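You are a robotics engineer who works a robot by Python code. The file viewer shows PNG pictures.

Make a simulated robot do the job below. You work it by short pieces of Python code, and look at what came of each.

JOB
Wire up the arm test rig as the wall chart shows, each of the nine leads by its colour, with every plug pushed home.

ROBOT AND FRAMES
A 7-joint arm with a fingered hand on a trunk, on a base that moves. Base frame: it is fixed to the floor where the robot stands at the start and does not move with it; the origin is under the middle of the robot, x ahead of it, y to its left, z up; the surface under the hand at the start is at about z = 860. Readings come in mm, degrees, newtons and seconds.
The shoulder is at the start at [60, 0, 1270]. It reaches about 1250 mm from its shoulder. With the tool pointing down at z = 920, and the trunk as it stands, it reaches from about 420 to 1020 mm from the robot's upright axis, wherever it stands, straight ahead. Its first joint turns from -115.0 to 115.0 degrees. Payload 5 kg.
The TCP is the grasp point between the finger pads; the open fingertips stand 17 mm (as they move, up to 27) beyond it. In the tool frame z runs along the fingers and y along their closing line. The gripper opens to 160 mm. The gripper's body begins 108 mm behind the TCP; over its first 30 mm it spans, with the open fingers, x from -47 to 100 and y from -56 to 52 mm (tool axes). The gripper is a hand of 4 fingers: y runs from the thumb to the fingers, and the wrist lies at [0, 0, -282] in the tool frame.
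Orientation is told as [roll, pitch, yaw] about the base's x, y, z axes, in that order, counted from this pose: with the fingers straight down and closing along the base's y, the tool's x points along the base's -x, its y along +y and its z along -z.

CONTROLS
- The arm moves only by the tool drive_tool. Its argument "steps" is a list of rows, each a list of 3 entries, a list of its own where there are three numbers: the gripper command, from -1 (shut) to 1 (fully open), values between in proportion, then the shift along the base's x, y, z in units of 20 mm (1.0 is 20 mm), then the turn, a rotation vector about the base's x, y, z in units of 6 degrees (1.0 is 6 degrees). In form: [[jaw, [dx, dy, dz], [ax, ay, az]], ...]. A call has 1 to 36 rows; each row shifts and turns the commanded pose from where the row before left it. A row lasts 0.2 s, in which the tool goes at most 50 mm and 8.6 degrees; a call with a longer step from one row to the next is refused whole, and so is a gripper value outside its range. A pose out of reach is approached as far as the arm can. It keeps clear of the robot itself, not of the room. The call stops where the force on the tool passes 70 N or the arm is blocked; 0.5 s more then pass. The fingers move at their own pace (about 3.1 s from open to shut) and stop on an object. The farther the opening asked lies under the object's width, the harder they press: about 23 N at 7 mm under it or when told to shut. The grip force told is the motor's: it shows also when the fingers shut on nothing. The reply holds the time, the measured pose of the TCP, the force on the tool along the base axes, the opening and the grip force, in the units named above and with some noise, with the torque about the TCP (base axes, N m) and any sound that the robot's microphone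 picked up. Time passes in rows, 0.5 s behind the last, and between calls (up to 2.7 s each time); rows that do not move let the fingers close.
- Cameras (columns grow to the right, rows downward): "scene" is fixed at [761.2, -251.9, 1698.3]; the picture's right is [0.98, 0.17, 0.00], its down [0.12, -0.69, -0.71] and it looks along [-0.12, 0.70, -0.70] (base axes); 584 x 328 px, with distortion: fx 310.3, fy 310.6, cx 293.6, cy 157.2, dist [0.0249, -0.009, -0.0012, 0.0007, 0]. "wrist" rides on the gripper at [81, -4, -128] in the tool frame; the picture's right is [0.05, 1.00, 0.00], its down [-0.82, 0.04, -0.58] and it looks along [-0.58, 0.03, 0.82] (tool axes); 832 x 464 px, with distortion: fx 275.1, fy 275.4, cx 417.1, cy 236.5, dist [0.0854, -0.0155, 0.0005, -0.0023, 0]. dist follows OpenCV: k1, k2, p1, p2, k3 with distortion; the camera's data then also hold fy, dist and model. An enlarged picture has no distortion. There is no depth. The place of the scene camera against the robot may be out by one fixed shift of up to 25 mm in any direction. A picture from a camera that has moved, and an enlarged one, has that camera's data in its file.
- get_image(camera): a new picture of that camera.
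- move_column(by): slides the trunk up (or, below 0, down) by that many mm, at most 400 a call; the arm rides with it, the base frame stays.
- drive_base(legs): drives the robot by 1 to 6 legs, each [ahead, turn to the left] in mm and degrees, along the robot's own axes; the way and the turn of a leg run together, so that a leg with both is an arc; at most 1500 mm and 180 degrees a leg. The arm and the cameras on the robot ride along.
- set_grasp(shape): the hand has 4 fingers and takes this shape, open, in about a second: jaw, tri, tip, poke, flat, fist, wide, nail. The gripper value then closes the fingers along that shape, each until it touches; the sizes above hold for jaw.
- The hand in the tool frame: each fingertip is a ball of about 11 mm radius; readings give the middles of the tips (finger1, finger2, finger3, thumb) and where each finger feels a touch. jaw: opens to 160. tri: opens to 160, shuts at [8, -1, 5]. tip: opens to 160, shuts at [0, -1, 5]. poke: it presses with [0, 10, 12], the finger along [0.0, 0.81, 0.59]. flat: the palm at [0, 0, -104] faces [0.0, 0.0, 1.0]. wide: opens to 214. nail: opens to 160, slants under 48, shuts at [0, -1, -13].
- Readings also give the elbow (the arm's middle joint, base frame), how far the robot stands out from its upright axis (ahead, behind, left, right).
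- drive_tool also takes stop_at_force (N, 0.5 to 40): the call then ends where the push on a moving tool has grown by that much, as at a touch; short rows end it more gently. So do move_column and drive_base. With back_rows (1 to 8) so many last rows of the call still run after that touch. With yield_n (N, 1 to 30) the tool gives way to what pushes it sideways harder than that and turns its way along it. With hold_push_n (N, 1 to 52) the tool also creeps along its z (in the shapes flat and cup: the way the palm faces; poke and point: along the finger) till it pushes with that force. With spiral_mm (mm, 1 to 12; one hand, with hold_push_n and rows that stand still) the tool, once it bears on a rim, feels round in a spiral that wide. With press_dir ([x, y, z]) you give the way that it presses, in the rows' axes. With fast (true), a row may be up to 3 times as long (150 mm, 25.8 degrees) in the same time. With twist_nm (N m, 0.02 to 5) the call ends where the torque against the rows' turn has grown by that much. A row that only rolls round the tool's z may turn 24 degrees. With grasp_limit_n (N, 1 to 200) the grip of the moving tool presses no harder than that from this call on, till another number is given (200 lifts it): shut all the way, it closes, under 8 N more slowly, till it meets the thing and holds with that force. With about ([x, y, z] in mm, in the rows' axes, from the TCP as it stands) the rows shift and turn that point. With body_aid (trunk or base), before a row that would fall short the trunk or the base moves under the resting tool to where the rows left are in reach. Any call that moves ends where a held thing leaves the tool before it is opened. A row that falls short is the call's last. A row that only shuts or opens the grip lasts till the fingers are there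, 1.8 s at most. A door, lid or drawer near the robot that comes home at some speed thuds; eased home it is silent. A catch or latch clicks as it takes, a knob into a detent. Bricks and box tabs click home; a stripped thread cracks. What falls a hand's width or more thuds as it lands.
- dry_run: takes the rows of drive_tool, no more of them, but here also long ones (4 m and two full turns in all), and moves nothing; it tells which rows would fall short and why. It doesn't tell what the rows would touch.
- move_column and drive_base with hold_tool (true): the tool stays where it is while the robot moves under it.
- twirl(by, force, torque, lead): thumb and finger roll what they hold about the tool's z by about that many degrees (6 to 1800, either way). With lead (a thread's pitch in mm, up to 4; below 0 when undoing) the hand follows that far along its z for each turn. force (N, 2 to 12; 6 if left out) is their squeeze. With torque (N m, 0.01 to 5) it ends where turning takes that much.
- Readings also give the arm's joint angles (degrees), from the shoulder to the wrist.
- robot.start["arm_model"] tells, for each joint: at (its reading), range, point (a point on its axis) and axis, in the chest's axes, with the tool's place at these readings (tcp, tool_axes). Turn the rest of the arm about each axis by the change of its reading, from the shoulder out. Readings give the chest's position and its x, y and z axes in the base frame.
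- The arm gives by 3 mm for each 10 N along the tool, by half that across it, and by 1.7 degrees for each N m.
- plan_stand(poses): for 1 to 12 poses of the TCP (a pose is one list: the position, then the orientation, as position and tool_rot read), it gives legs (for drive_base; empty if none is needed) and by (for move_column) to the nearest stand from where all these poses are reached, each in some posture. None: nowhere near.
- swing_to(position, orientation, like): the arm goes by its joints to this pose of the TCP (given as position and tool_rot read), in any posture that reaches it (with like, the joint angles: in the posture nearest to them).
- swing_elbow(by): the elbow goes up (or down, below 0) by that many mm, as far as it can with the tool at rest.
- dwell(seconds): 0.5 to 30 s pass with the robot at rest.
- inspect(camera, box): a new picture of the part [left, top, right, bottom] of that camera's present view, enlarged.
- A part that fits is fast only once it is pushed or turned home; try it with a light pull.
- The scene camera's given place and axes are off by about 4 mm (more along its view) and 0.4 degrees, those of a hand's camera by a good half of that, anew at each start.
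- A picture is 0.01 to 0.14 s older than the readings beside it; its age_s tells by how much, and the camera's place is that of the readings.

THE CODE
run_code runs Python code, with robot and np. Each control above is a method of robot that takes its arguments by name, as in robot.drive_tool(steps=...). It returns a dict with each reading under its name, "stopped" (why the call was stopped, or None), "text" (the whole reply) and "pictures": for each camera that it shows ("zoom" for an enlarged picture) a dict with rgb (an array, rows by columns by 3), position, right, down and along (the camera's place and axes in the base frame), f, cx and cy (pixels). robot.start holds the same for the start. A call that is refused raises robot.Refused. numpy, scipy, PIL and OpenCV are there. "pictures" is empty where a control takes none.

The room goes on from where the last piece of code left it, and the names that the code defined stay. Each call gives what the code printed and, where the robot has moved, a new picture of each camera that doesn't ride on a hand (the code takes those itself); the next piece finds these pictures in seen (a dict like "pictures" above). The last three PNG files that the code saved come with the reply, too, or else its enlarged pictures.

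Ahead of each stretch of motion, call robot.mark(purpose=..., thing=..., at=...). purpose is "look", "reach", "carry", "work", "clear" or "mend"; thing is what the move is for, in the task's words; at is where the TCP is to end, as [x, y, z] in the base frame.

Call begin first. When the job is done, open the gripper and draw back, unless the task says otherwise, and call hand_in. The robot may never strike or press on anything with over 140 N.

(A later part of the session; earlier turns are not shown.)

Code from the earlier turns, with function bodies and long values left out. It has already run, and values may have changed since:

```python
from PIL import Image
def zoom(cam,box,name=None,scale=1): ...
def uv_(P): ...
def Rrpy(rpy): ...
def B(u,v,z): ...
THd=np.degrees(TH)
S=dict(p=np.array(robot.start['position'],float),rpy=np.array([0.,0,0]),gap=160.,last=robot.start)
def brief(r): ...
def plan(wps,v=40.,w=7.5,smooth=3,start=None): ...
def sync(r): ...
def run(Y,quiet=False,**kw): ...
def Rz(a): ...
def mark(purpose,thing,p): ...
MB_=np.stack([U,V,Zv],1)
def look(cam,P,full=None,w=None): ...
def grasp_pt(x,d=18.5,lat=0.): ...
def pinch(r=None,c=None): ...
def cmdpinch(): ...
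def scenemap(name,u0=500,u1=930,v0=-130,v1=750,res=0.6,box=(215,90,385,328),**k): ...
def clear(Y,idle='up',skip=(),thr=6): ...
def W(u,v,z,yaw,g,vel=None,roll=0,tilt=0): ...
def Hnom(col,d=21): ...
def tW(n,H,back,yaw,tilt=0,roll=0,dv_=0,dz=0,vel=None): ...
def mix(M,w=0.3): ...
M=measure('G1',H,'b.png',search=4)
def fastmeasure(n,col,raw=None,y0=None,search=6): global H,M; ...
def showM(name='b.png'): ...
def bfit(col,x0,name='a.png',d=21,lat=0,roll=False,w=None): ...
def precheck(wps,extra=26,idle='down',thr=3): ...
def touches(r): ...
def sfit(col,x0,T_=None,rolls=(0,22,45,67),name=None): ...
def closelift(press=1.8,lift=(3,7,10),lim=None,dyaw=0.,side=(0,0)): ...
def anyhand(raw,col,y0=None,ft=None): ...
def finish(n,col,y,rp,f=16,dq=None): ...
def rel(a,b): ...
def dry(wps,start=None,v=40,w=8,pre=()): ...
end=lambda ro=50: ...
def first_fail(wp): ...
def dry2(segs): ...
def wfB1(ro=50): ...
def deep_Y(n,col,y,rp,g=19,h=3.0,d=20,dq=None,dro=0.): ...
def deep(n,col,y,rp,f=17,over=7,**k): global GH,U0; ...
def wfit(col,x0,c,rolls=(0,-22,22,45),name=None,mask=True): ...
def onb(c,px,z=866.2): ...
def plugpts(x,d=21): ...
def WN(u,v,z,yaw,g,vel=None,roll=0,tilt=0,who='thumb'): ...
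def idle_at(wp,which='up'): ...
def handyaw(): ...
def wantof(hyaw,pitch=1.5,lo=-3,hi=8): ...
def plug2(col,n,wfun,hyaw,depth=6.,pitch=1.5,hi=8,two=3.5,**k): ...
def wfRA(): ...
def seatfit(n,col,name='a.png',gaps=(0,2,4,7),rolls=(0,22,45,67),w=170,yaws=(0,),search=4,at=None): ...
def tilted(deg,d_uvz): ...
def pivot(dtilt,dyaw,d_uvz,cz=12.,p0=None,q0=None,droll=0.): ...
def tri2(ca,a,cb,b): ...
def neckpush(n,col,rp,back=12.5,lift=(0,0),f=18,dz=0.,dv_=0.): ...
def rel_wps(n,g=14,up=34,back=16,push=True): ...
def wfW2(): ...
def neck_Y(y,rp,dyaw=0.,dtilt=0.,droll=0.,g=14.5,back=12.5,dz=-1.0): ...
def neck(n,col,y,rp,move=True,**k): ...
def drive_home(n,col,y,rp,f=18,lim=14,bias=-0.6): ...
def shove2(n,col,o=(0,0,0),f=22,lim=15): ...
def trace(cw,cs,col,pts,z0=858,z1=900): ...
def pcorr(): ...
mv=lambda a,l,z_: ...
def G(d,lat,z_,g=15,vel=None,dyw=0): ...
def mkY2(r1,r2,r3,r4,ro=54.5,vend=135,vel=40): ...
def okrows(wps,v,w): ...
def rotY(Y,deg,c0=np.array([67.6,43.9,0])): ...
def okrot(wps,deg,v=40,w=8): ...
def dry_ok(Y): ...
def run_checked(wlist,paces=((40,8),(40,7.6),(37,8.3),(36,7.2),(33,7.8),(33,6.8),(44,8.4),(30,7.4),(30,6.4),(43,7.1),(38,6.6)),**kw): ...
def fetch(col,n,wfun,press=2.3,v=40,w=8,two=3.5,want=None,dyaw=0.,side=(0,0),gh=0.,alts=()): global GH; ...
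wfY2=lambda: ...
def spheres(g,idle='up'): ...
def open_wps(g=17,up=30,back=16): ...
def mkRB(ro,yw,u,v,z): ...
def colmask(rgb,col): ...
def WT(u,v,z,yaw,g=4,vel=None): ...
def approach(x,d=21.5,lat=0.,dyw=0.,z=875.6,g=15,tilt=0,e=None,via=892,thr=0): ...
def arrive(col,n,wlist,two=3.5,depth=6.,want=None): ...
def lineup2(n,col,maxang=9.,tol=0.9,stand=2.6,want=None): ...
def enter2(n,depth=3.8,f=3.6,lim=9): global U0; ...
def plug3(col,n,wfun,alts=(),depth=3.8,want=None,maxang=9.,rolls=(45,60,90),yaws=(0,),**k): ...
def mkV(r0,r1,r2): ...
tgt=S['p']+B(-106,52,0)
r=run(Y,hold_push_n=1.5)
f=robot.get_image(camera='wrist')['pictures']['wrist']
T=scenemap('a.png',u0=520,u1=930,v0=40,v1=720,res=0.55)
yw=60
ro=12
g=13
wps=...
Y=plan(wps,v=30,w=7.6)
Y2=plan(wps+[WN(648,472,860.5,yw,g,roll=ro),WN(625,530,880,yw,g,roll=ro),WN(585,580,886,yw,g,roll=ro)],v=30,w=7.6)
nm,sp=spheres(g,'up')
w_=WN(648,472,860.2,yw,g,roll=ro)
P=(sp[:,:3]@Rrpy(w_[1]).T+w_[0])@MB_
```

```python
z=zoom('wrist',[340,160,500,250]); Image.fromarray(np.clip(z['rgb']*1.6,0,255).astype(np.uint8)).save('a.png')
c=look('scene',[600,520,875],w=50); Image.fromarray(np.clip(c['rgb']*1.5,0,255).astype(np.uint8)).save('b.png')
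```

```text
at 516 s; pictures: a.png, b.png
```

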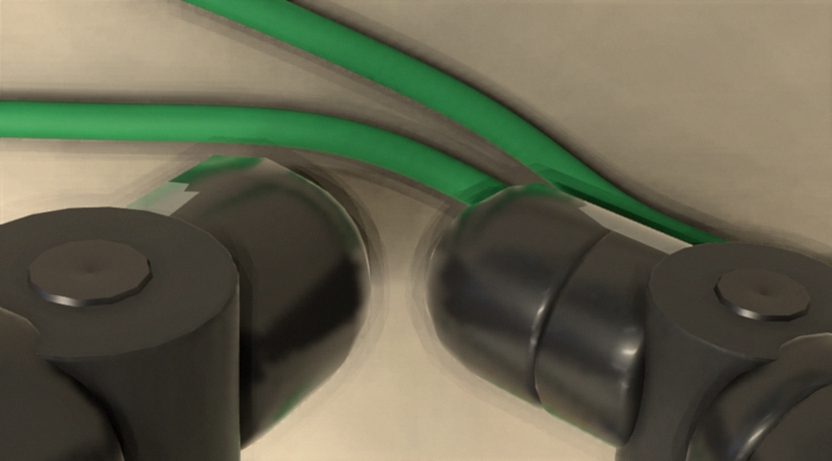

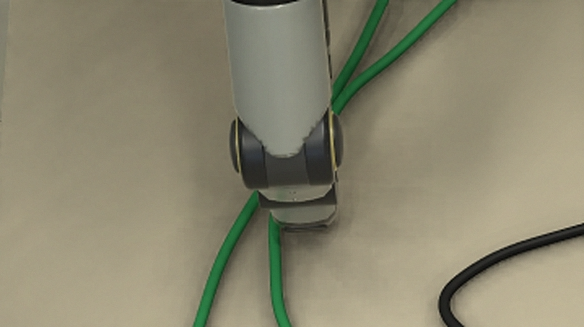

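```python
xs=sfit('black',[865,395,-40],T,name='a.png')
wps=[(S['p']+B(4,0,20),S['rpy'],8,12),W(680,490,935,2,14),W(800,420,935,3,20),W(846,406,916,3,21,18,tilt=4)]
Y=plan(wps,v=38,w=7.6); clear(Y[1:],'up',thr=14); print(len(Y),dry_ok(Y))
mark('mend','black plug, to turn it out from under the grey cord',wps[-1][0])
r=run(Y)
f=robot.get_image(camera='wrist')['pictures']['wrist']; Image.fromarray(f['rgb']).save('b.png')
cw=look('wrist',[862,395,868],full=f,w=200); x=wfit('black',[xs[0]+2,xs[1]+3,xs[3]],cw,name='c.png')
```

```text
scene fit black [865.6 393.  868.1 -37.    0.  -23.2] [(0.29, -1), (0.29, 20), (0.26, 42), (0.3, -23)]
clear: {'bench': (5.0, 'nail', 0)} of 13
14 True
stopped: None | uvz [846.2 405.3 920.4] | time=518.6 position=[709.3, 614.2, 920.4] tool_rot=[-0.1, -3.7, 18.2] contact_force=[0.3, 0.4, 0.0] wrist_torque=[0.01, 0.0, 0.02] finger_gap=19.9 grip_force=0.1 fingertips=[[30.3, 123.1, -14.9], [-0.2, 19.4, 6.2], [-29.6, 124.9, -14.5], [0.3, -22.9, 4.5]] joint angles=[-9.6, 41.4, -12.4, 78.7, 7.9, 57.4, -71.4]
   > joints allow a turn about the tool's z of: [130.0, -130.0]
   err [ 0.7 -0.5 -0.5] rows 13
wrist fit black [874.4 388.6 866.9 -41.6   0.    7.3] [(0.38, 7), (0.35, 8), (0.34, 34), (0.33, 35)]
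at 519 s; pictures: scene, a.png, b.png, c.png
```

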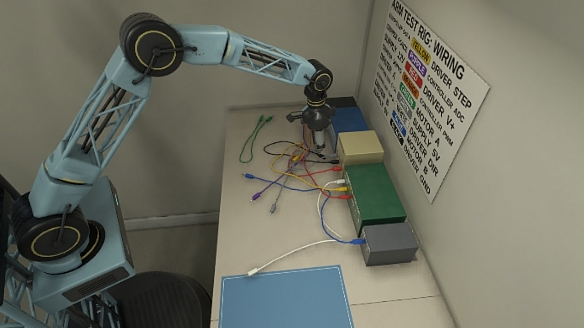

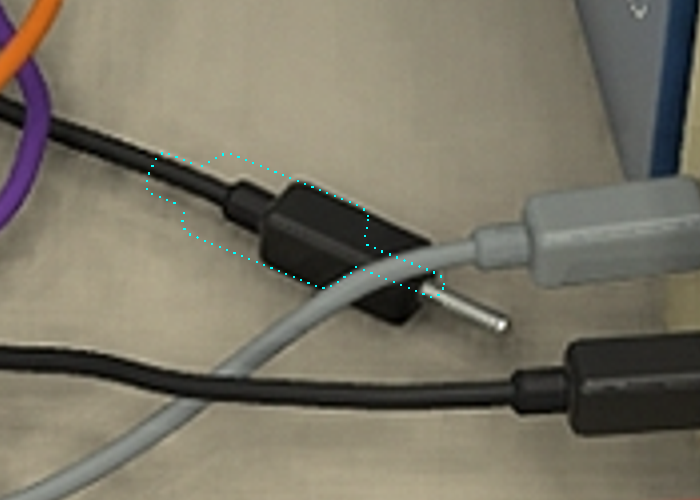

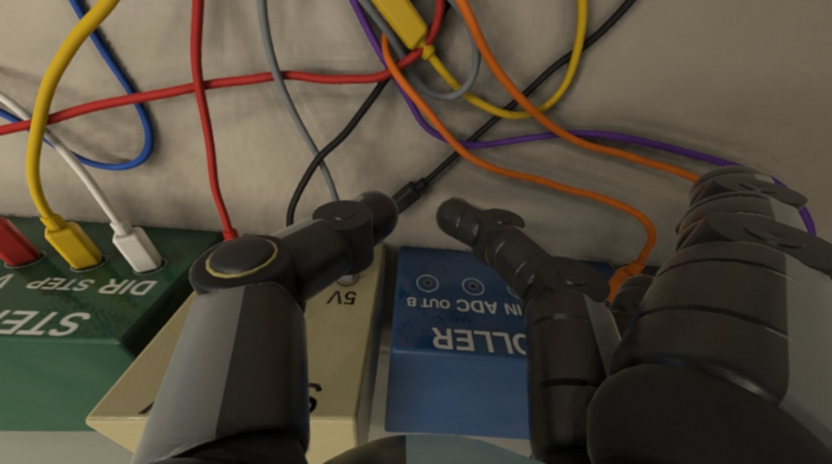

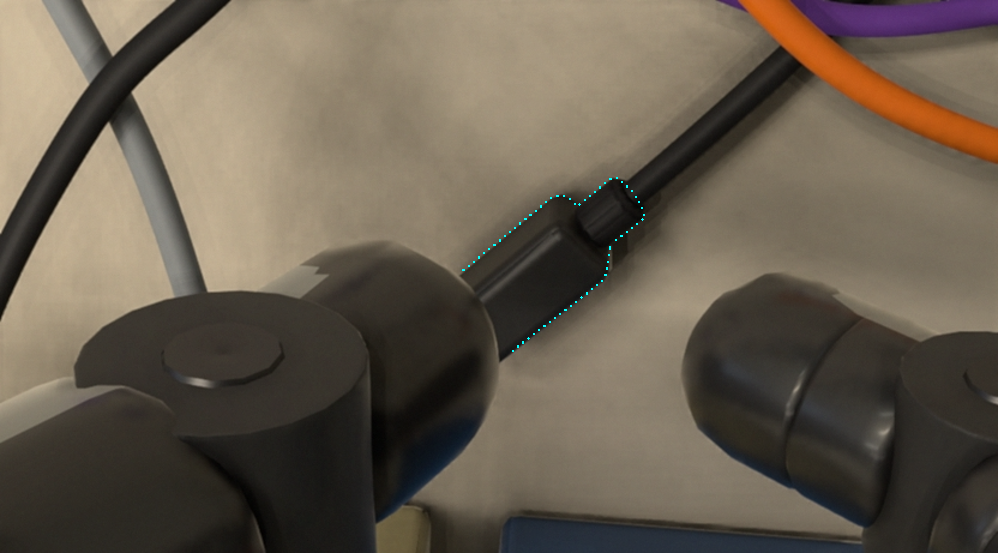

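```python
e_=pinch(c=cw)-cmdpinch(); print(e_)
wps=[W(856-e_[0],403.4-e_[1],896,3,22,10,tilt=4),W(856-e_[0],403.4-e_[1],882,3,22,5,tilt=4),W(856-e_[0],403.4-e_[1],876.5,3,22,3.2,tilt=4)]
Y=plan(wps,smooth=1); clear(Y[1:],'both',thr=10)
mark('mend','black plug, to turn it out from under the grey cord',wps[-1][0])
r=run(Y,stop_at_force=3)
x,off,dy,cw=bfit('black',x,'a.png',d=24)
```

```text
[ 0.5098404   0.60369615 -0.74353837]
clear: {'bench': (1.6, 'idle', 6)} of 7
stopped: None | uvz [855.9 402.1 880.7] | time=520.9 position=[719.5, 613.7, 880.7] tool_rot=[-0.3, -3.8, 18.2] contact_force=[-0.3, -0.9, 1.7] wrist_torque=[-0.07, -0.05, 0.0] finger_gap=21.4 grip_force=0.0 fingertips=[[30.3, 123.1, -14.9], [0.1, 21.2, 6.8], [-29.6, 124.9, -14.5], [0.3, -22.9, 4.5]] joint angles=[-8.7, 44.4, -11.8, 78.6, 8.0, 54.5, -71.9]
   > joints allow a turn about the tool's z of: [140.0, -130.0]
   err [ 0.9 -0.5 -0.7] rows 7
bench fit black [ 8.761e+02  3.877e+02  8.653e+02 -4.210e+01 -1.000e-01  9.000e-01] good 0.26 off [0.7 1.4] = ahead/left [-0.5  1.5] dyaw -45.1 pinch [857.6 402.3 875.3]
at 521 s; pictures: scene, a.png
```

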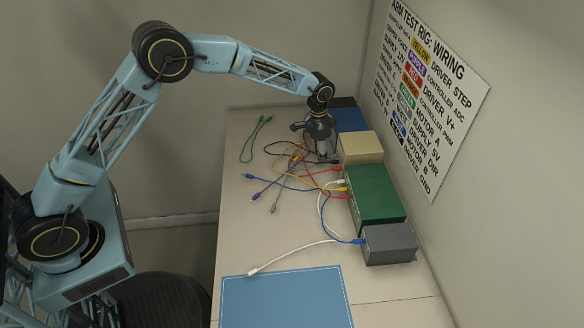

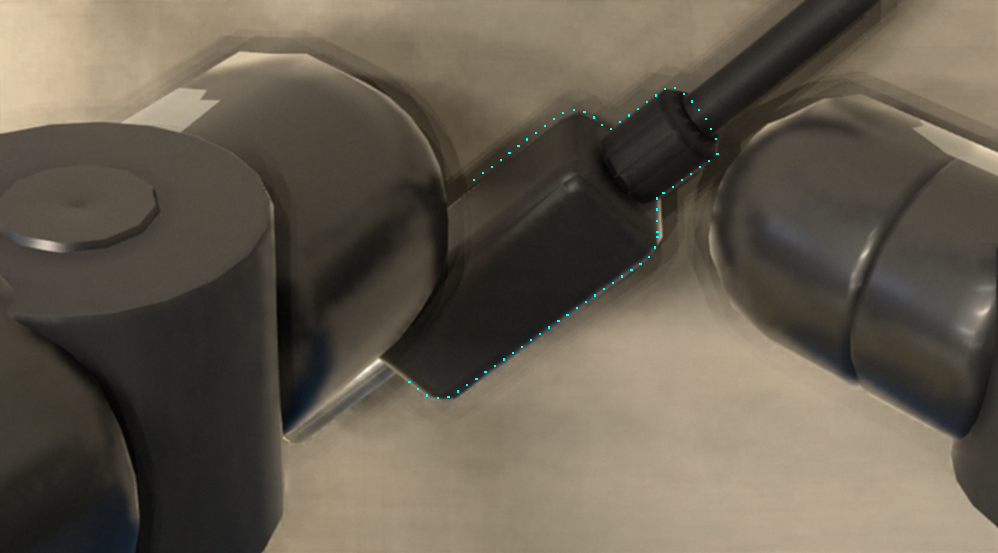

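```python
Y=plan([(S['p']+B(0.5,3,0.3),S['rpy'],15,2),(S['p']+B(0,7,0.3),S['rpy']+[0,0,4],8,2.5)],smooth=1)
print(len(Y)); r=run(Y,grasp_limit_n=4)
x,off,dy,cw=bfit('black',np.r_[x[:2]+[3,16],866.2,-15,0,0],'a.png',d=21.5)
```

```text
5
stopped: None | uvz [854.6 407.9 880.4] | time=522.1 position=[716.7, 619.0, 880.4] tool_rot=[0.1, -4.0, 22.2] contact_force=[0.2, -0.4, -0.3] wrist_torque=[-0.01, 0.0, 0.0] finger_gap=11.6 grip_force=4.5 fingertips=[[29.8, 121.4, -11.5], [-0.1, 13.5, 4.8], [-29.9, 121.8, -12.6], [0.1, -18.2, 4.5]] joint angles=[-8.0, 44.2, -10.4, 78.7, 7.5, 54.0, -75.3]
   > touch: [-, -, -, [-7.0, -9.0, 9.5]]
   > joints allow a turn about the tool's z of: [140.0, -130.0]
   err [-0.  -1.9 -1.3] rows 4
bench fit black [ 8.810e+02  3.941e+02  8.659e+02 -2.980e+01 -1.000e-01 -1.200e+00] good 0.23 off [ 7.  -2.6] = ahead/left [7.4 1.3] dyaw -36.6 pinch [855.3 407.3 875.4]
at 522 s; pictures: scene, a.png
```

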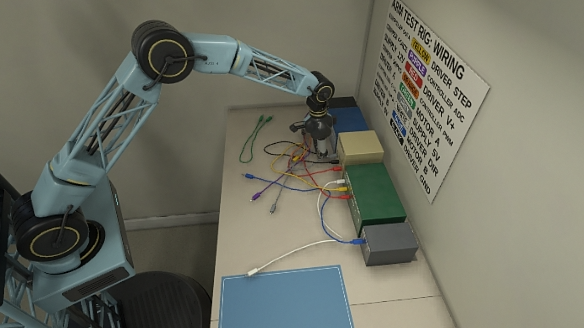

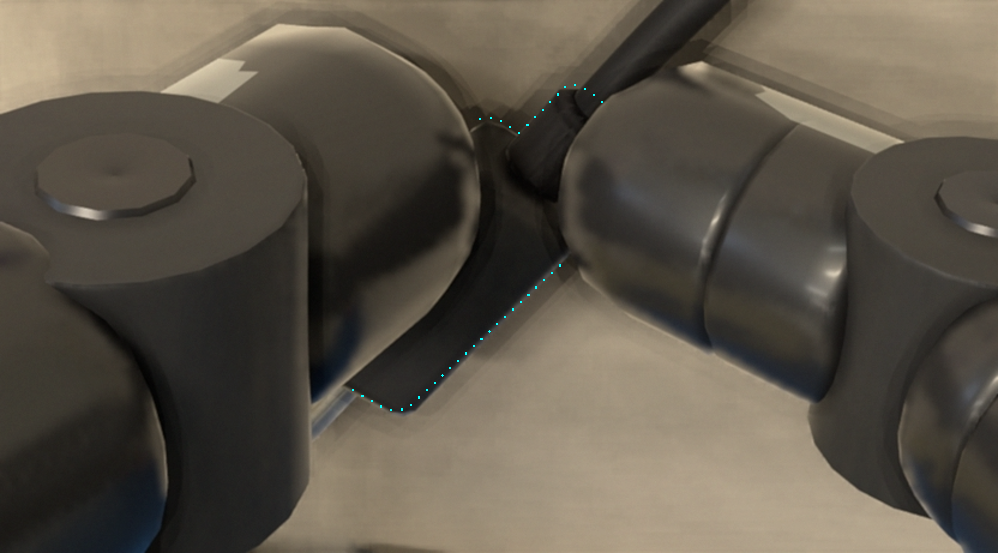

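```python
hy=S['rpy'][2]-THd; cp=cmdpinch(); print(hy,cp)
wps=[W(cp[0]-9,cp[1]+6,cp[2]+0.3,hy+35,7.5,4,tilt=2)]
Y=plan(wps,w=5,smooth=2); bad=clear(Y[1:],'up',thr=10); print(len(Y))
mark('mend','black plug, turning it on the bench',wps[-1][0])
r=run(Y,grasp_limit_n=4)
x,off,dy,cw=bfit('black',np.r_[cp[0]+20,cp[1]+8,866.2,4,0,0],'a.png',d=21.5)
```

```text
7.000000000000005 [855.48808026 409.82007083 876.8       ]
clear: {'bench': (2.3, 'nail', 0), 'plug 5V': (2.8, 'thumb', 6)} of 9
10
stopped: None | uvz [848.8 413.9 879.7] | time=524.7 position=[709.5, 623.2, 879.7] tool_rot=[0.1, -1.8, 55.8] contact_force=[5.7, 2.0, -0.2] wrist_torque=[-0.11, 0.12, -0.8] finger_gap=8.2 grip_force=0.1 fingertips=[[29.8, 123.9, -13.9], [-0.5, 13.8, 6.3], [-30.5, 123.0, -13.8], [0.6, -17.2, 4.1]] joint angles=[-2.9, 44.3, -2.1, 77.4, 2.4, 56.6, -105.3]
   > touch: [-, -, -, [-7.2, -9.2, 8.8]]
   > joints allow a turn about the tool's z of: [190.0, -90.0]
   err [ 2.8 -1.1 -2.3] rows 9
bench fit black [ 8.796e+02  4.169e+02  8.659e+02  1.300e+00 -1.000e-01 -4.000e-01] good 0.30 off [9.8 2.5] = ahead/left [9.8 2.3] dyaw -39.2 pinch [848.3 413.9 876.7]
at 525 s; pictures: scene, a.png
```

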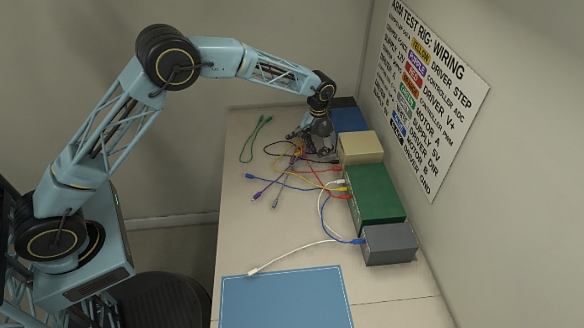

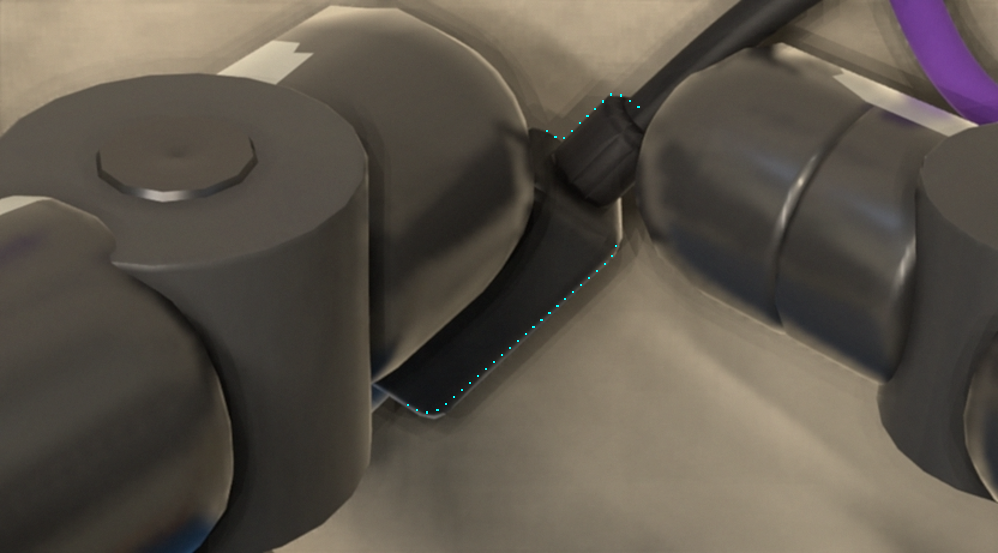

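```python
f=robot.get_image(camera='wrist')['pictures']['wrist']; Image.fromarray(np.clip(f['rgb']*1.3,0,255).astype(np.uint8)).save('b.png')
T=scenemap('a.png',u0=660,u1=930,v0=250,v1=720,res=0.4)
print(idle_at((S['p'],S['rpy'])))
```

```text
[array([785., 528., 898.]), array([741., 487., 895.])]
at 525 s; pictures: b.png, a.png
```

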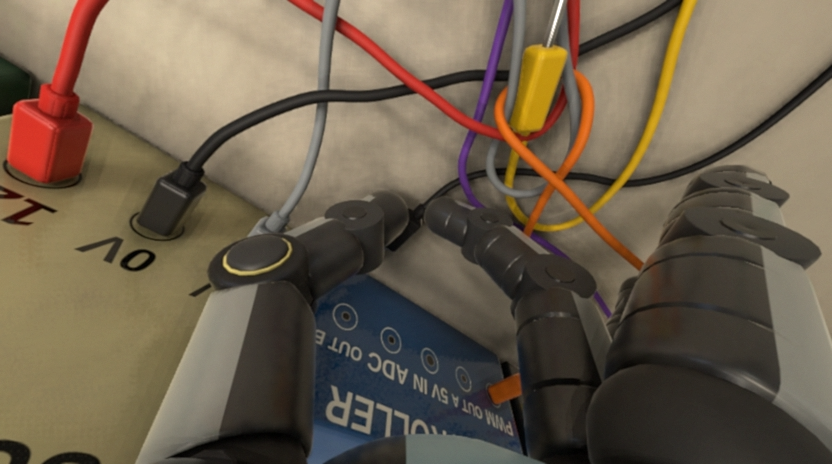

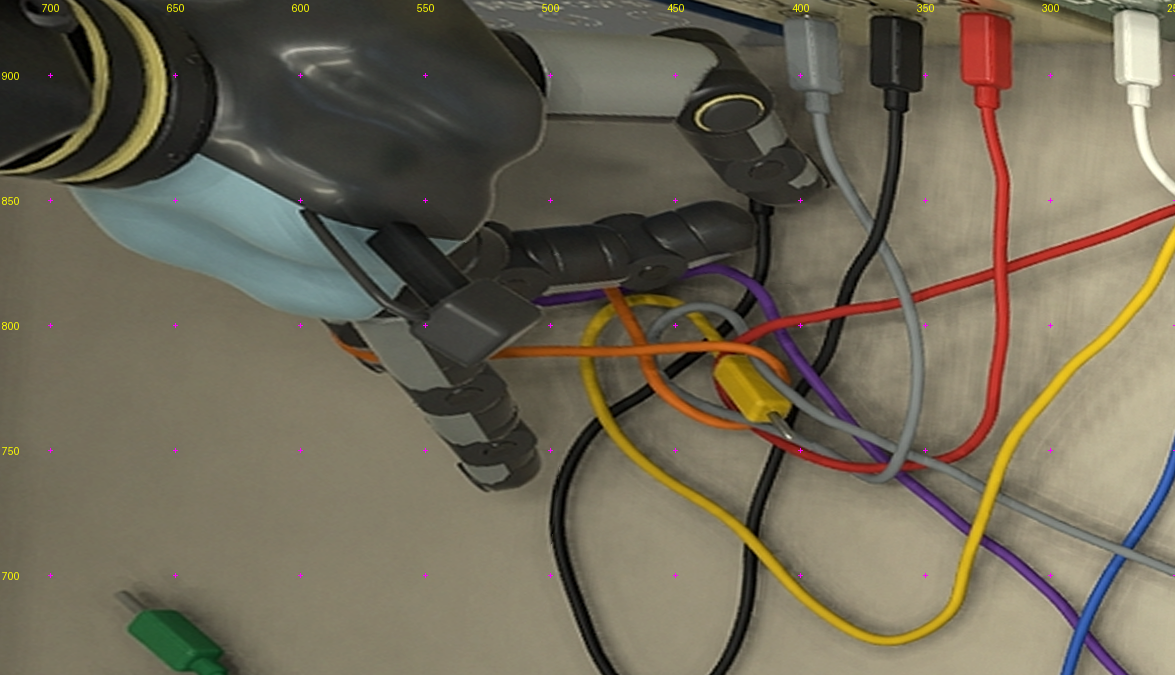

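```python
cp=pinch(); hy=S['last']['tool_rot'][2]-THd; print(cp,hy,cmdpinch())
g_=grasp_pt(x,21.5); print(g_)
wps=[W(847.5,413.8,877.3,33,19,tilt=2),W(851,415,877.5,18,19,tilt=1),W(g_[0]-1.0,g_[1],877.2,5,16,tilt=0)]
Y=plan(wps,w=6,smooth=1); bad=clear(Y[1:],'up',thr=10); print(len(Y))
mark('mend','black plug, freeing the orange cord and lining up',wps[-1][0])
r=run(Y,grasp_limit_n=4)
x,off,dy,cw=bfit('black',x,'c.png',d=21.5)
f=robot.get_image(camera='wrist')['pictures']['wrist']; Image.fromarray(np.clip(f['rgb']*1.3,0,255).astype(np.uint8)).save('b.png')
T=scenemap('a.png',u0=660,u1=930,v0=250,v1=720,res=0.4)
```

```text
[848.91065496 414.00071547 874.80242531] 40.49999999999999 [846.48808026 415.82007083 877.1       ]
[858.05614995 416.4533321 ]
clear: {'bench': (2.7, 'nail', 6), 'plug 5V': (1.0, 'thumb', 0), 'plug PWM': (0.2, 'idle', 6)} of 7
8
stopped: None | uvz [856.3 415.9 881. ] | time=526.8 position=[716.2, 627.1, 881.0] tool_rot=[0.0, 0.1, 20.2] contact_force=[-0.6, -0.1, -0.5] wrist_torque=[0.0, 0.01, 0.01] finger_gap=15.9 grip_force=0.0 fingertips=[[30.1, 123.5, -12.7], [0.0, 18.6, 6.8], [-30.4, 125.4, -15.0], [0.5, -19.9, 4.5]] joint angles=[-8.2, 46.8, -11.4, 73.6, 9.6, 60.6, -74.2]
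   > joints allow a turn about the tool's z of: [170.0, -130.0]
   err [-0.6 -0.7 -1.1] rows 7
bench fit black [872.8 404.7 866.2 -37.    0.   -0. ] good 0.09 off [0.  1.9] = ahead/left [-1.1  1.5] dyaw -41.9 pinch [855.6 415.7 876.5]
at 527 s; pictures: scene, c.png, b.png, a.png
```

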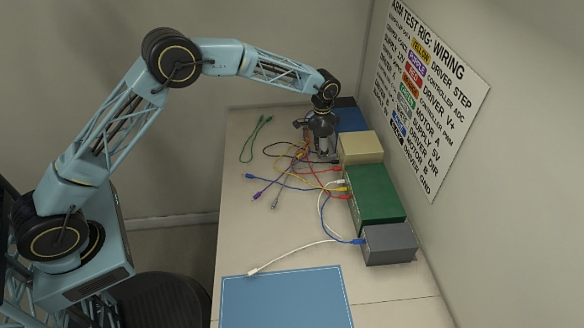

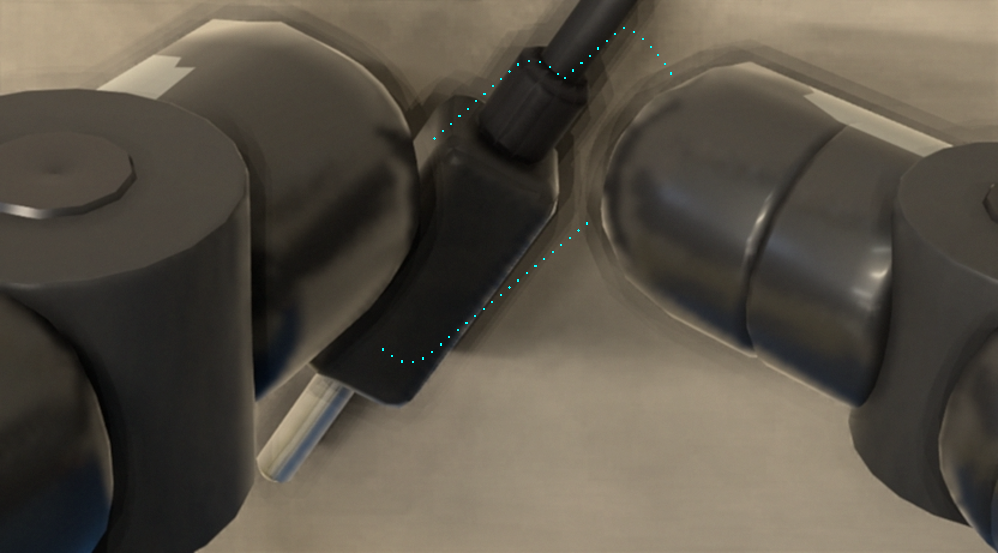

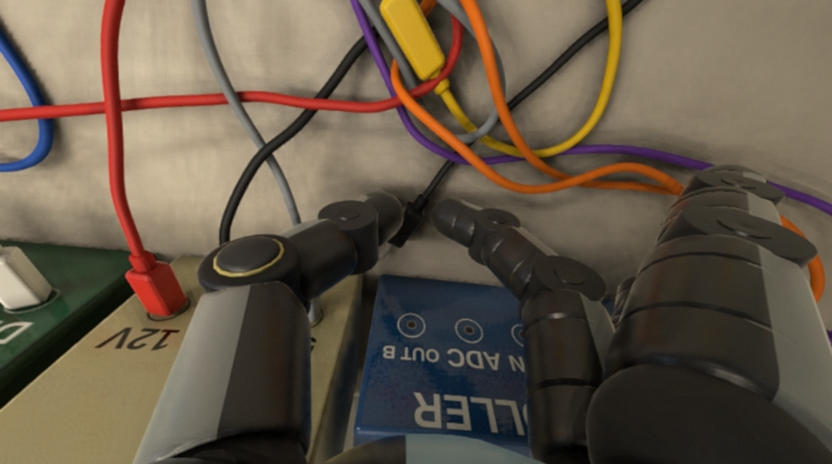

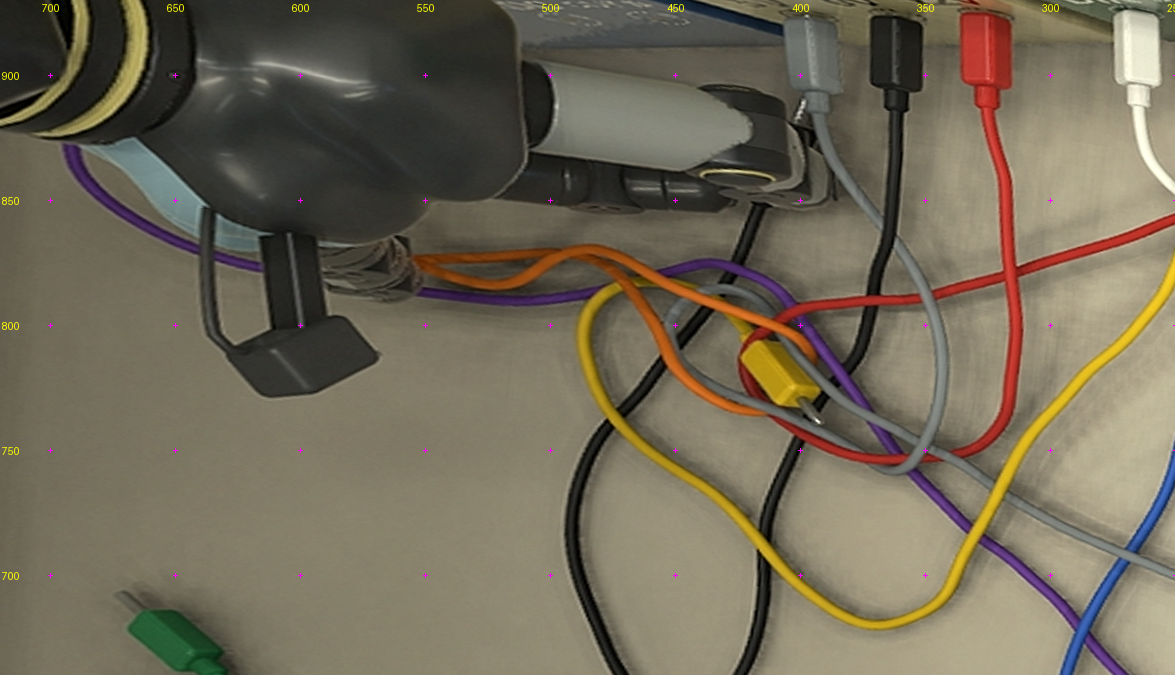

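```python
for y0 in (-25,):
    x,off,dy,cw=bfit('black',np.array([878,405,866.2,y0,0,0]),'c.png',d=21.5)
x=wfit('black',[878,405,-23],cw,name='a.png')
```

```text
bench fit black [ 8.788e+02  4.036e+02  8.659e+02 -2.560e+01 -2.000e-01 -3.000e-01] good 0.29 off [ 3.7 -2.8] = ahead/left [ 4.6 -1. ] dyaw -30.4 pinch [855.6 415.7 876.5]
wrist fit black [ 8.786e+02  4.037e+02  8.662e+02 -2.540e+01  0.000e+00 -1.000e-01] [(0.28, 0), (0.24, -11), (0.21, 27), (0.22, 35)]
at 527 s; pictures: c.png, a.png
```

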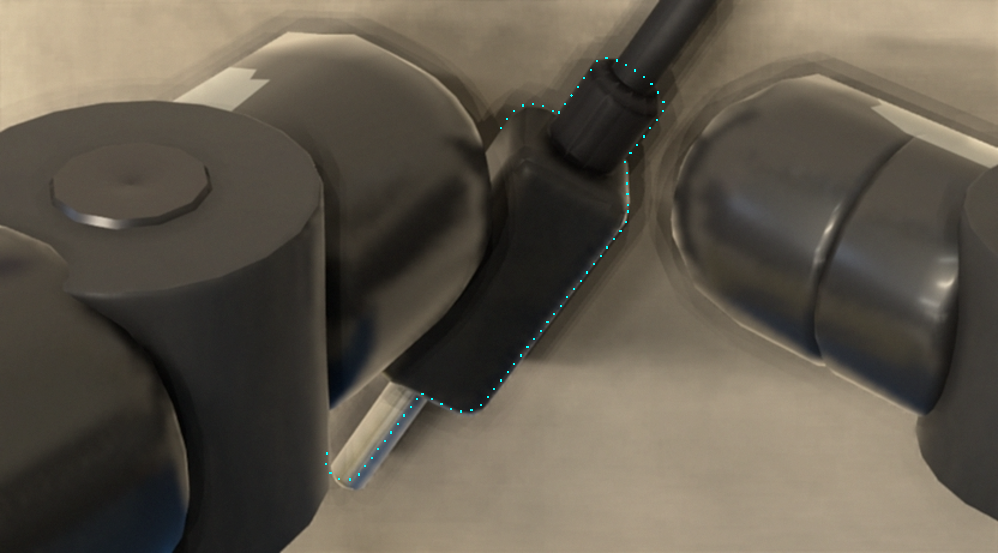

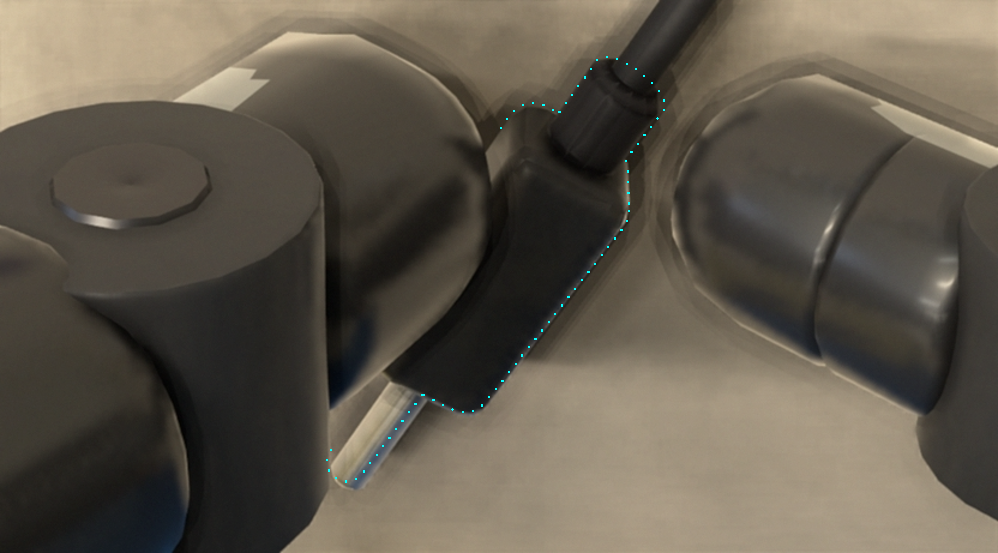

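```python
nl=uv_(S['p']+Rrpy(S['rpy'])@np.array([0,-8-13.9,18.9])); print(nl,cmdpinch())
wps=[WN(nl[0]+1,nl[1]+0.5,862.6,8,16,roll=10),WN(nl[0]+6,nl[1]+36,862.6,16,16,6,roll=10)]
Y=plan(wps,w=5,smooth=1); bad=clear(Y[1:],'up',thr=10); print(len(Y),idle_at(wps[0]),idle_at(wps[1]))
mark('mend','black plug, pushing it straight',wps[-1][0])
r=run(Y,stop_at_force=4)
x,off,dy,cw=bfit('black',np.array([882,450,866.2,3,0,0]),'c.png',d=21.5,roll=True)
f=robot.get_image(camera='wrist')['pictures']['wrist']; Image.fromarray(np.clip(f['rgb']*1.3,0,255).astype(np.uint8)).save('b.png')
```

```text
[858.96486072 394.63666821 863.2       ] [857.05614995 416.4533321  877.2       ]
clear: {'supply': (8.7, 'thenar', 6), 'bench': (1.9, 'nail', 7), 'plug 5V': (1.7, 'thumb', 5), 'plug PWM': (4.3, 'idle', 0)} of 8
9 [array([870., 536., 921.]), array([811., 528., 921.])] [array([856., 571., 921.]), array([798., 555., 921.])]
stopped: None | uvz [858.  445.  884.5] | time=529.1 position=[710.2, 655.6, 884.5] tool_rot=[10.0, -0.1, 31.3] contact_force=[0.4, -0.2, -0.2] wrist_torque=[0.01, 0.0, 0.01] finger_gap=16.2 grip_force=0.1 fingertips=[[30.1, 123.5, -12.7], [0.0, 18.6, 6.8], [-30.4, 125.4, -15.0], [-0.4, -20.9, 3.6]] joint angles=[-1.9, 47.2, -3.1, 72.1, 14.1, 59.9, -88.0]
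   > joints allow a turn about the tool's z of: [260.0, -110.0]
   err [-1.  -3.6 -0.5] rows 8
bench fit black [888.8 448.2 865.8   8.9   0.    3.4] good 0.27 off [ 7.5 -1.9] = ahead/left [ 7.1 -3. ] dyaw -7.0 pinch [860.1 446.8 879.5]
at 529 s; pictures: scene, c.png, b.png
```

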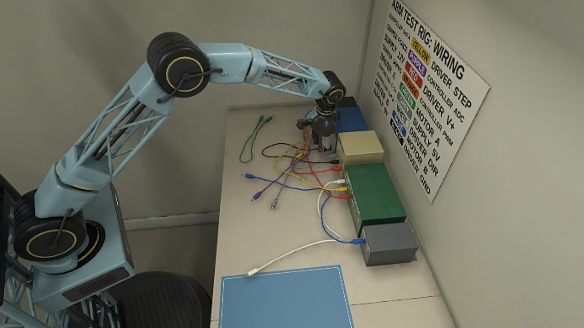

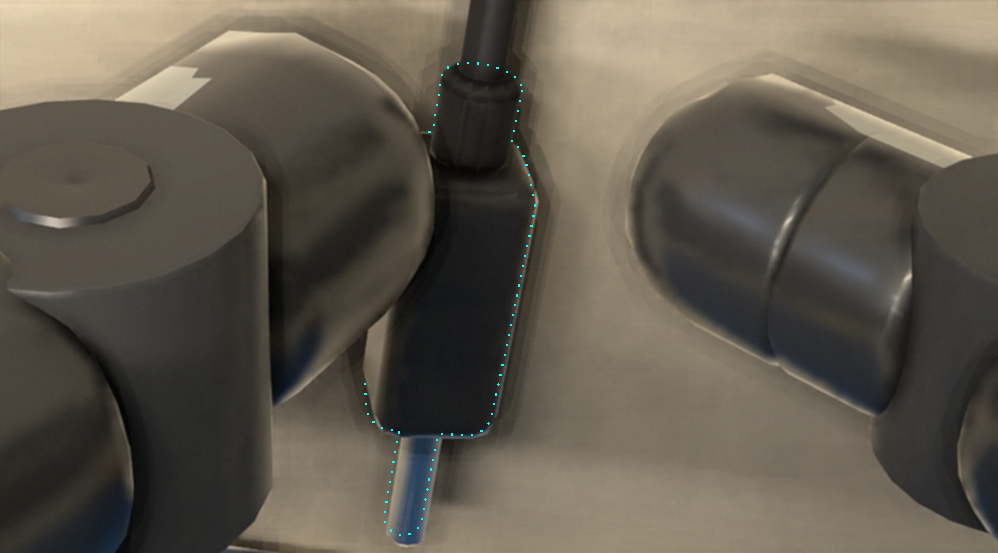

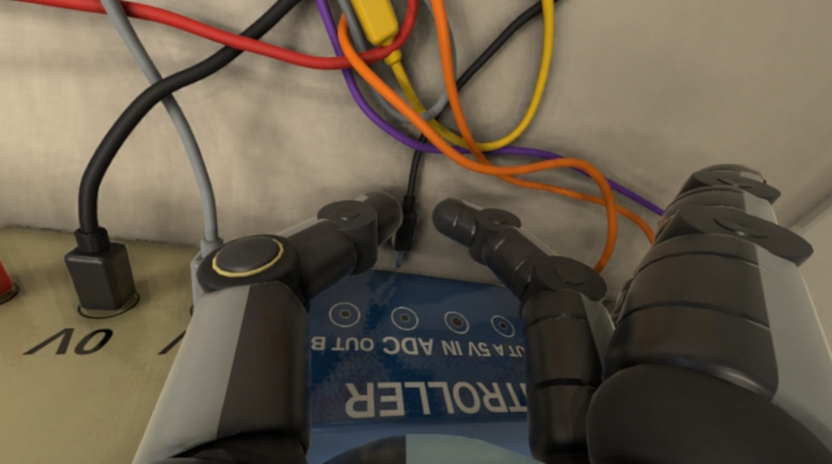

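```python
wps=[W(863,456,879.6,21,15.5,5,roll=7),W(862.5,462.5,876.6,25,15,3,roll=0)]
Y=plan(wps,w=4,smooth=1); bad=clear(Y[1:],'both',thr=10); print(len(Y),idle_at(wps[1]),idle_at(wps[1],'down'))
mark('reach','black plug',wps[-1][0])
r=run(Y,stop_at_force=3)
x,off,dy,cw=bfit('black',np.array([884,468,866.2,23,0,0]),'c.png',d=21.5,roll=True)
f=robot.get_image(camera='wrist')['pictures']['wrist']; Image.fromarray(np.clip(f['rgb']*1.3,0,255).astype(np.uint8)).save('b.png')
```

```text
clear: {'controller': (9.0, 'thumb', 4), 'bench': (2.1, 'nail', 4), 'plug 5V': (9.1, 'thumb', 0)} of 5
6 [array([837., 588., 896.]), array([783., 562., 896.])] [array([850., 561., 877.]), array([795., 536., 877.])]
stopped: None | uvz [861.3 460.  881.9] | time=530.7 position=[709.4, 671.0, 881.9] tool_rot=[0.2, 0.1, 40.4] contact_force=[-0.4, 0.1, -0.2] wrist_torque=[-0.01, -0.02, 0.01] finger_gap=16.1 grip_force=0.0 fingertips=[[30.1, 123.5, -12.7], [0.0, 18.6, 6.8], [-30.4, 125.4, -15.0], [-0.4, -20.9, 3.6]] joint angles=[-7.5, 49.5, -6.0, 67.6, 5.3, 63.2, -88.9]
   > joints allow a turn about the tool's z of: [190.0, -110.0]
   err [-0.5 -2.7  0.4] rows 5
bench fit black [ 8.879e+02  4.660e+02  8.658e+02  2.170e+01  1.000e-01 -9.000e-01] good 0.38 off [ 6.3 -0.9] = ahead/left [ 5.5 -3.1] dyaw -3.4 pinch [861.6 458.9 877.9]
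at 531 s; pictures: scene, c.png, b.png
```

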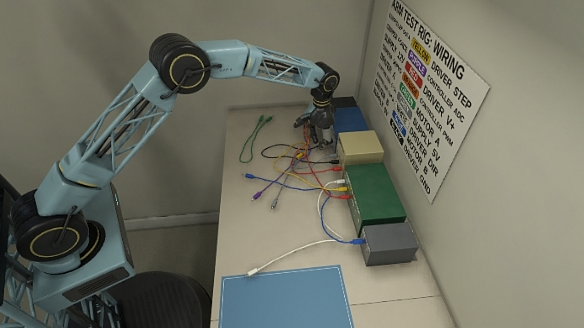

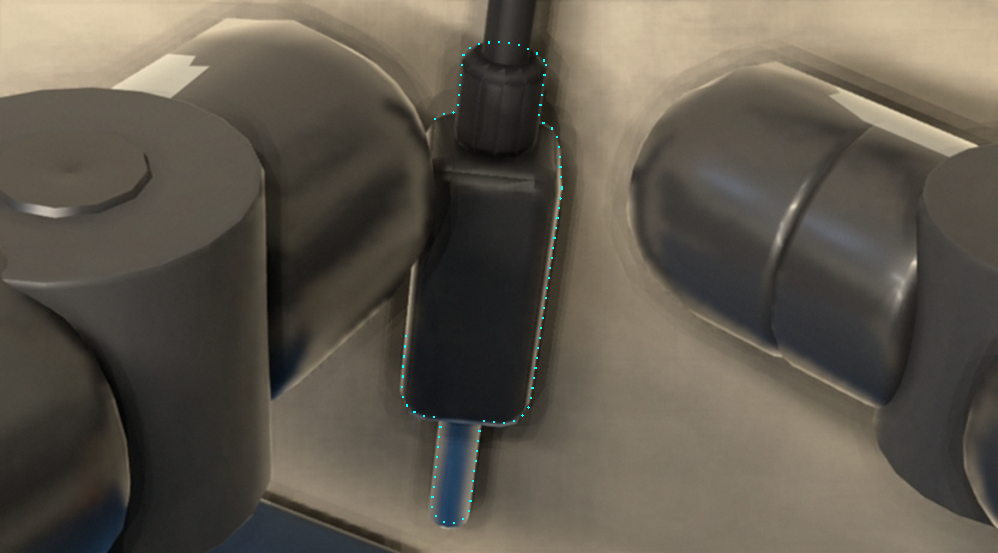

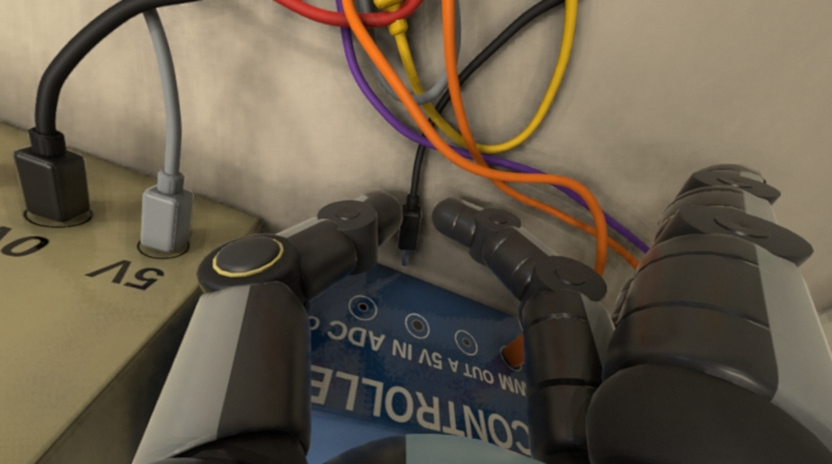

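```python
R_=Rz(24); z=pinch()[2]
p1=S['p']+mv(6.0,0.3,-1.0); 
mark('reach','black plug',p1+[0,0,-2])
r=run(plan([(p1,S['rpy'],15,2.5),(p1+[0,0,872-z+1],S['rpy'],15,2.5)],smooth=1),stop_at_force=2.5)
x,off,dy,cw=bfit('black',x,'c.png',d=21.5)
```

```text
stopped: stopped in row 5: the force on the tool changed by as much as was asked; the commanded pose now lies on the row's line, as far along as the tool got | uvz [867.1 462.7 878.2] | time=532.4 position=[714.3, 675.1, 878.2] tool_rot=[0.2, 0.1, 40.4] contact_force=[0.6, -0.8, 1.0] wrist_torque=[-0.02, 0.03, 0.03] finger_gap=16.2 grip_force=0.2 fingertips=[[30.1, 123.5, -12.7], [0.0, 18.6, 6.8], [-30.4, 125.4, -15.0], [-0.1, -20.0, 4.0]] joint angles=[-7.3, 50.4, -6.0, 66.3, 5.2, 63.7, -88.8]
   > touch: [-, -, -, [-1.6, -20.5, 16.6]]
   > joints allow a turn about the tool's z of: [200.0, -110.0]
   > stopped in row 5: the force on the tool changed by as much as was asked; the commanded pose now lies on the row's line, as far along as the tool got
   err [0. 0. 0.] rows 5
bench fit black [8.874e+02 4.671e+02 8.657e+02 2.340e+01 0.000e+00 6.000e-01] good 0.37 off [ 0.3 -2.5] = ahead/left [-0.7 -2.4] dyaw -1.6 pinch [867.4 461.  874.1]
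at 532 s; pictures: scene, c.png
```

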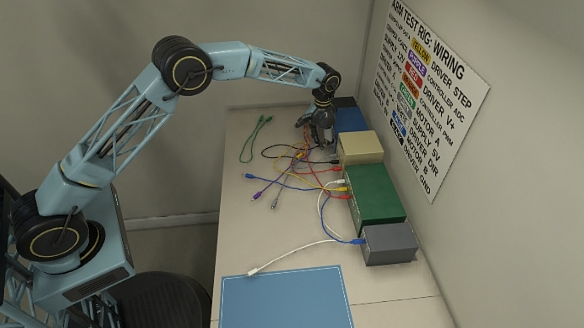

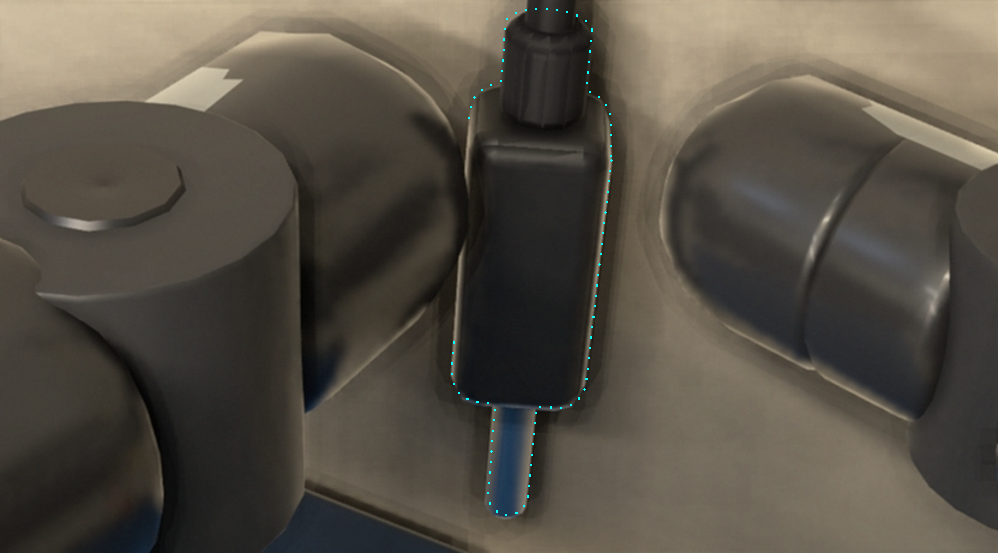

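```python
H=Hnom('black',21.5); H['tip']=np.array([37.5,-0.6,-10.8]); H['x'][:3]=[21.5,-0.6,-10.8]
w1=lambda:[W(858,457,915,22,0,16),W(835,425,985,12,0,26),W(820,310,1015,0,0,28,roll=12)]
w2=lambda:[tW('GND',H,60,0,0,38,dv_=25,dz=65),tW('GND',H,22,0,0,48,dz=10,vel=20),tW('GND',H,7,0,0,48,vel=8)]
print(precheck(w1()+w2(),extra=10))
```

```text
clear: {'controller': (8.8, 'thumb', 0)} of 22
23 rows
True
at 532 s; pictures: scene
```

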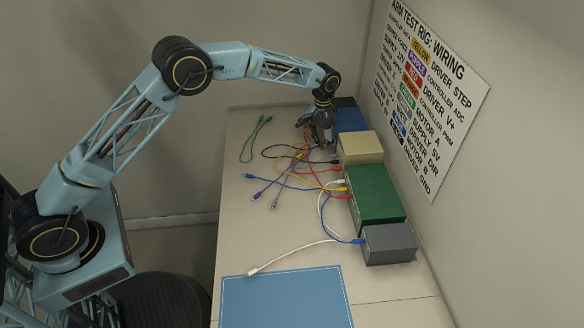

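```python
GH=0.
mark('carry','black plug to DRIVER GND',w2()[-1][0])
r=closelift(press=2.6)
if not r['stopped'] and touches(r)[1] is not None and touches(r)[3] is not None:
    r=run(plan(w1(),v=28,w=7))
f=robot.get_image(camera='wrist')['pictures']['wrist']; Image.fromarray(np.clip(f['rgb']*1.3,0,255).astype(np.uint8)).save('b.png')
c=look('scene',[790,380,900],w=150); Image.fromarray(c['rgb']).save('a.png')
```

```text
lifted: t 534.6 stopped None gap 11.2 grip 9.1 [[29.6, 96.6, 3.8], [-0.3, 12.7, 5.0], [-30.3, 95.4, 3.0], [-1.0, -16.4, 2.7]] [None, [0.5, 5.1, 7.0], None, [0.4, -6.9, 6.4]]
stopped: None | uvz [ 820.1  310.1 1022.5] | time=537.4 position=[709.2, 515.5, 1022.5] tool_rot=[11.8, -0.3, 15.0] contact_force=[0.5, 1.5, -0.8] wrist_torque=[-0.01, -0.02, 0.02] finger_gap=11.5 grip_force=9.6 fingertips=[[29.6, 96.6, 3.8], [-0.3, 12.7, 5.0], [-30.0, 95.1, 4.3], [0.4, -16.1, 3.5]] joint angles=[2.7, 29.5, -8.6, 86.1, 17.5, 62.5, -82.6]
   > touch: [-, [-0.1, 4.8, 7.2], -, [0.1, -6.9, 6.8]]
   > joints allow a turn about the tool's z of: [240.0, -100.0]
   err [-0.2  1.1  2.7] rows 12
at 538 s; pictures: scene, b.png, a.png
```

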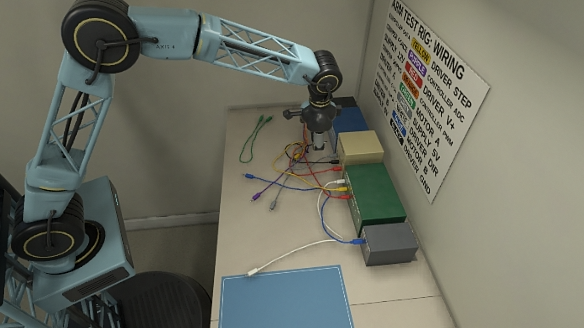

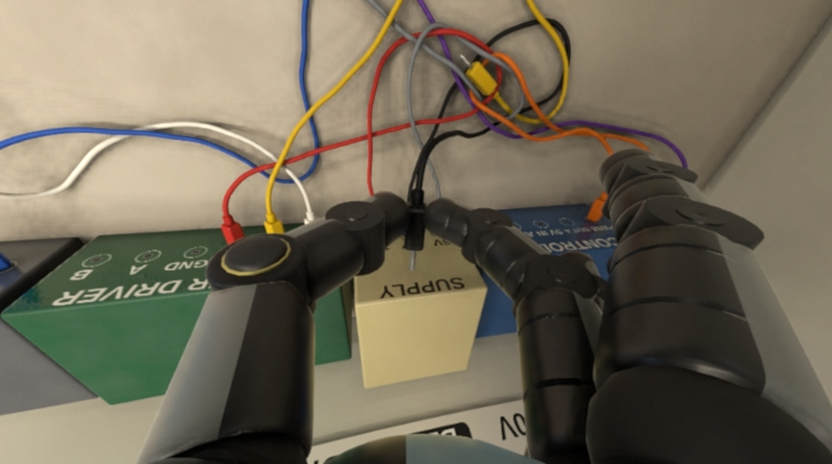

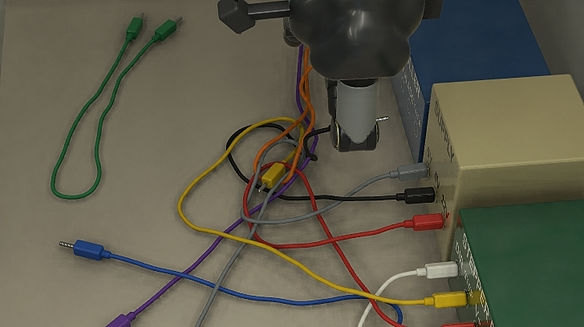

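```python
r=run_checked([w2()],quiet=True); brief(r)
ok=touches(r)[1] is not None and fastmeasure('GND','black')
print(ok, mix(M)); showM('b.png')
f=robot.get_image(camera='wrist')['pictures']['wrist']; Image.fromarray(np.clip(f['rgb']*1.3,0,255).astype(np.uint8)).save('a.png')
```

```text
pace 40 8 12
stopped: stopped in row 1: the held thing left the tool; the commanded pose is now the measured one | uvz [ 820.   309.9 1022.7] | time=540.5 position=[709.2, 515.3, 1022.7] tool_rot=[11.7, -0.2, 15.1] contact_force=[-0.9, 0.5, -0.2] wrist_torque=[-0.02, 0.01, 0.01] finger_gap=0.0 grip_force=9.0 fingertips=[[30.1, 118.1, -9.3], [0.3, 8.3, 6.7], [-29.7, 118.1, -10.0], [-0.3, -11.5, 3.7]] joint angles=[2.7, 29.5, -8.6, 86.0, 17.4, 62.6, -82.6]
   > joints allow a turn about the tool's z of: [240.0, -100.0]
   > stopped in row 1: the held thing left the tool; the commanded pose is now the measured one
False [2.13199818 0.78092589 0.50171233]
Traceback (most recent call last):
  File "code276", line 3, in <module>
    print(ok, mix(M)); showM('b.png')
                       ~~~~~^^^^^^^^^
  File "code105", line 70, in showM
    I=overlay(H['h'],[(H['x'],H['col'])],None,1.4); D=ImageDraw.Draw(I); Q=M['f']['P']
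              ~^^^^^
KeyError: 'h'
at 540 s; pictures: scene
```

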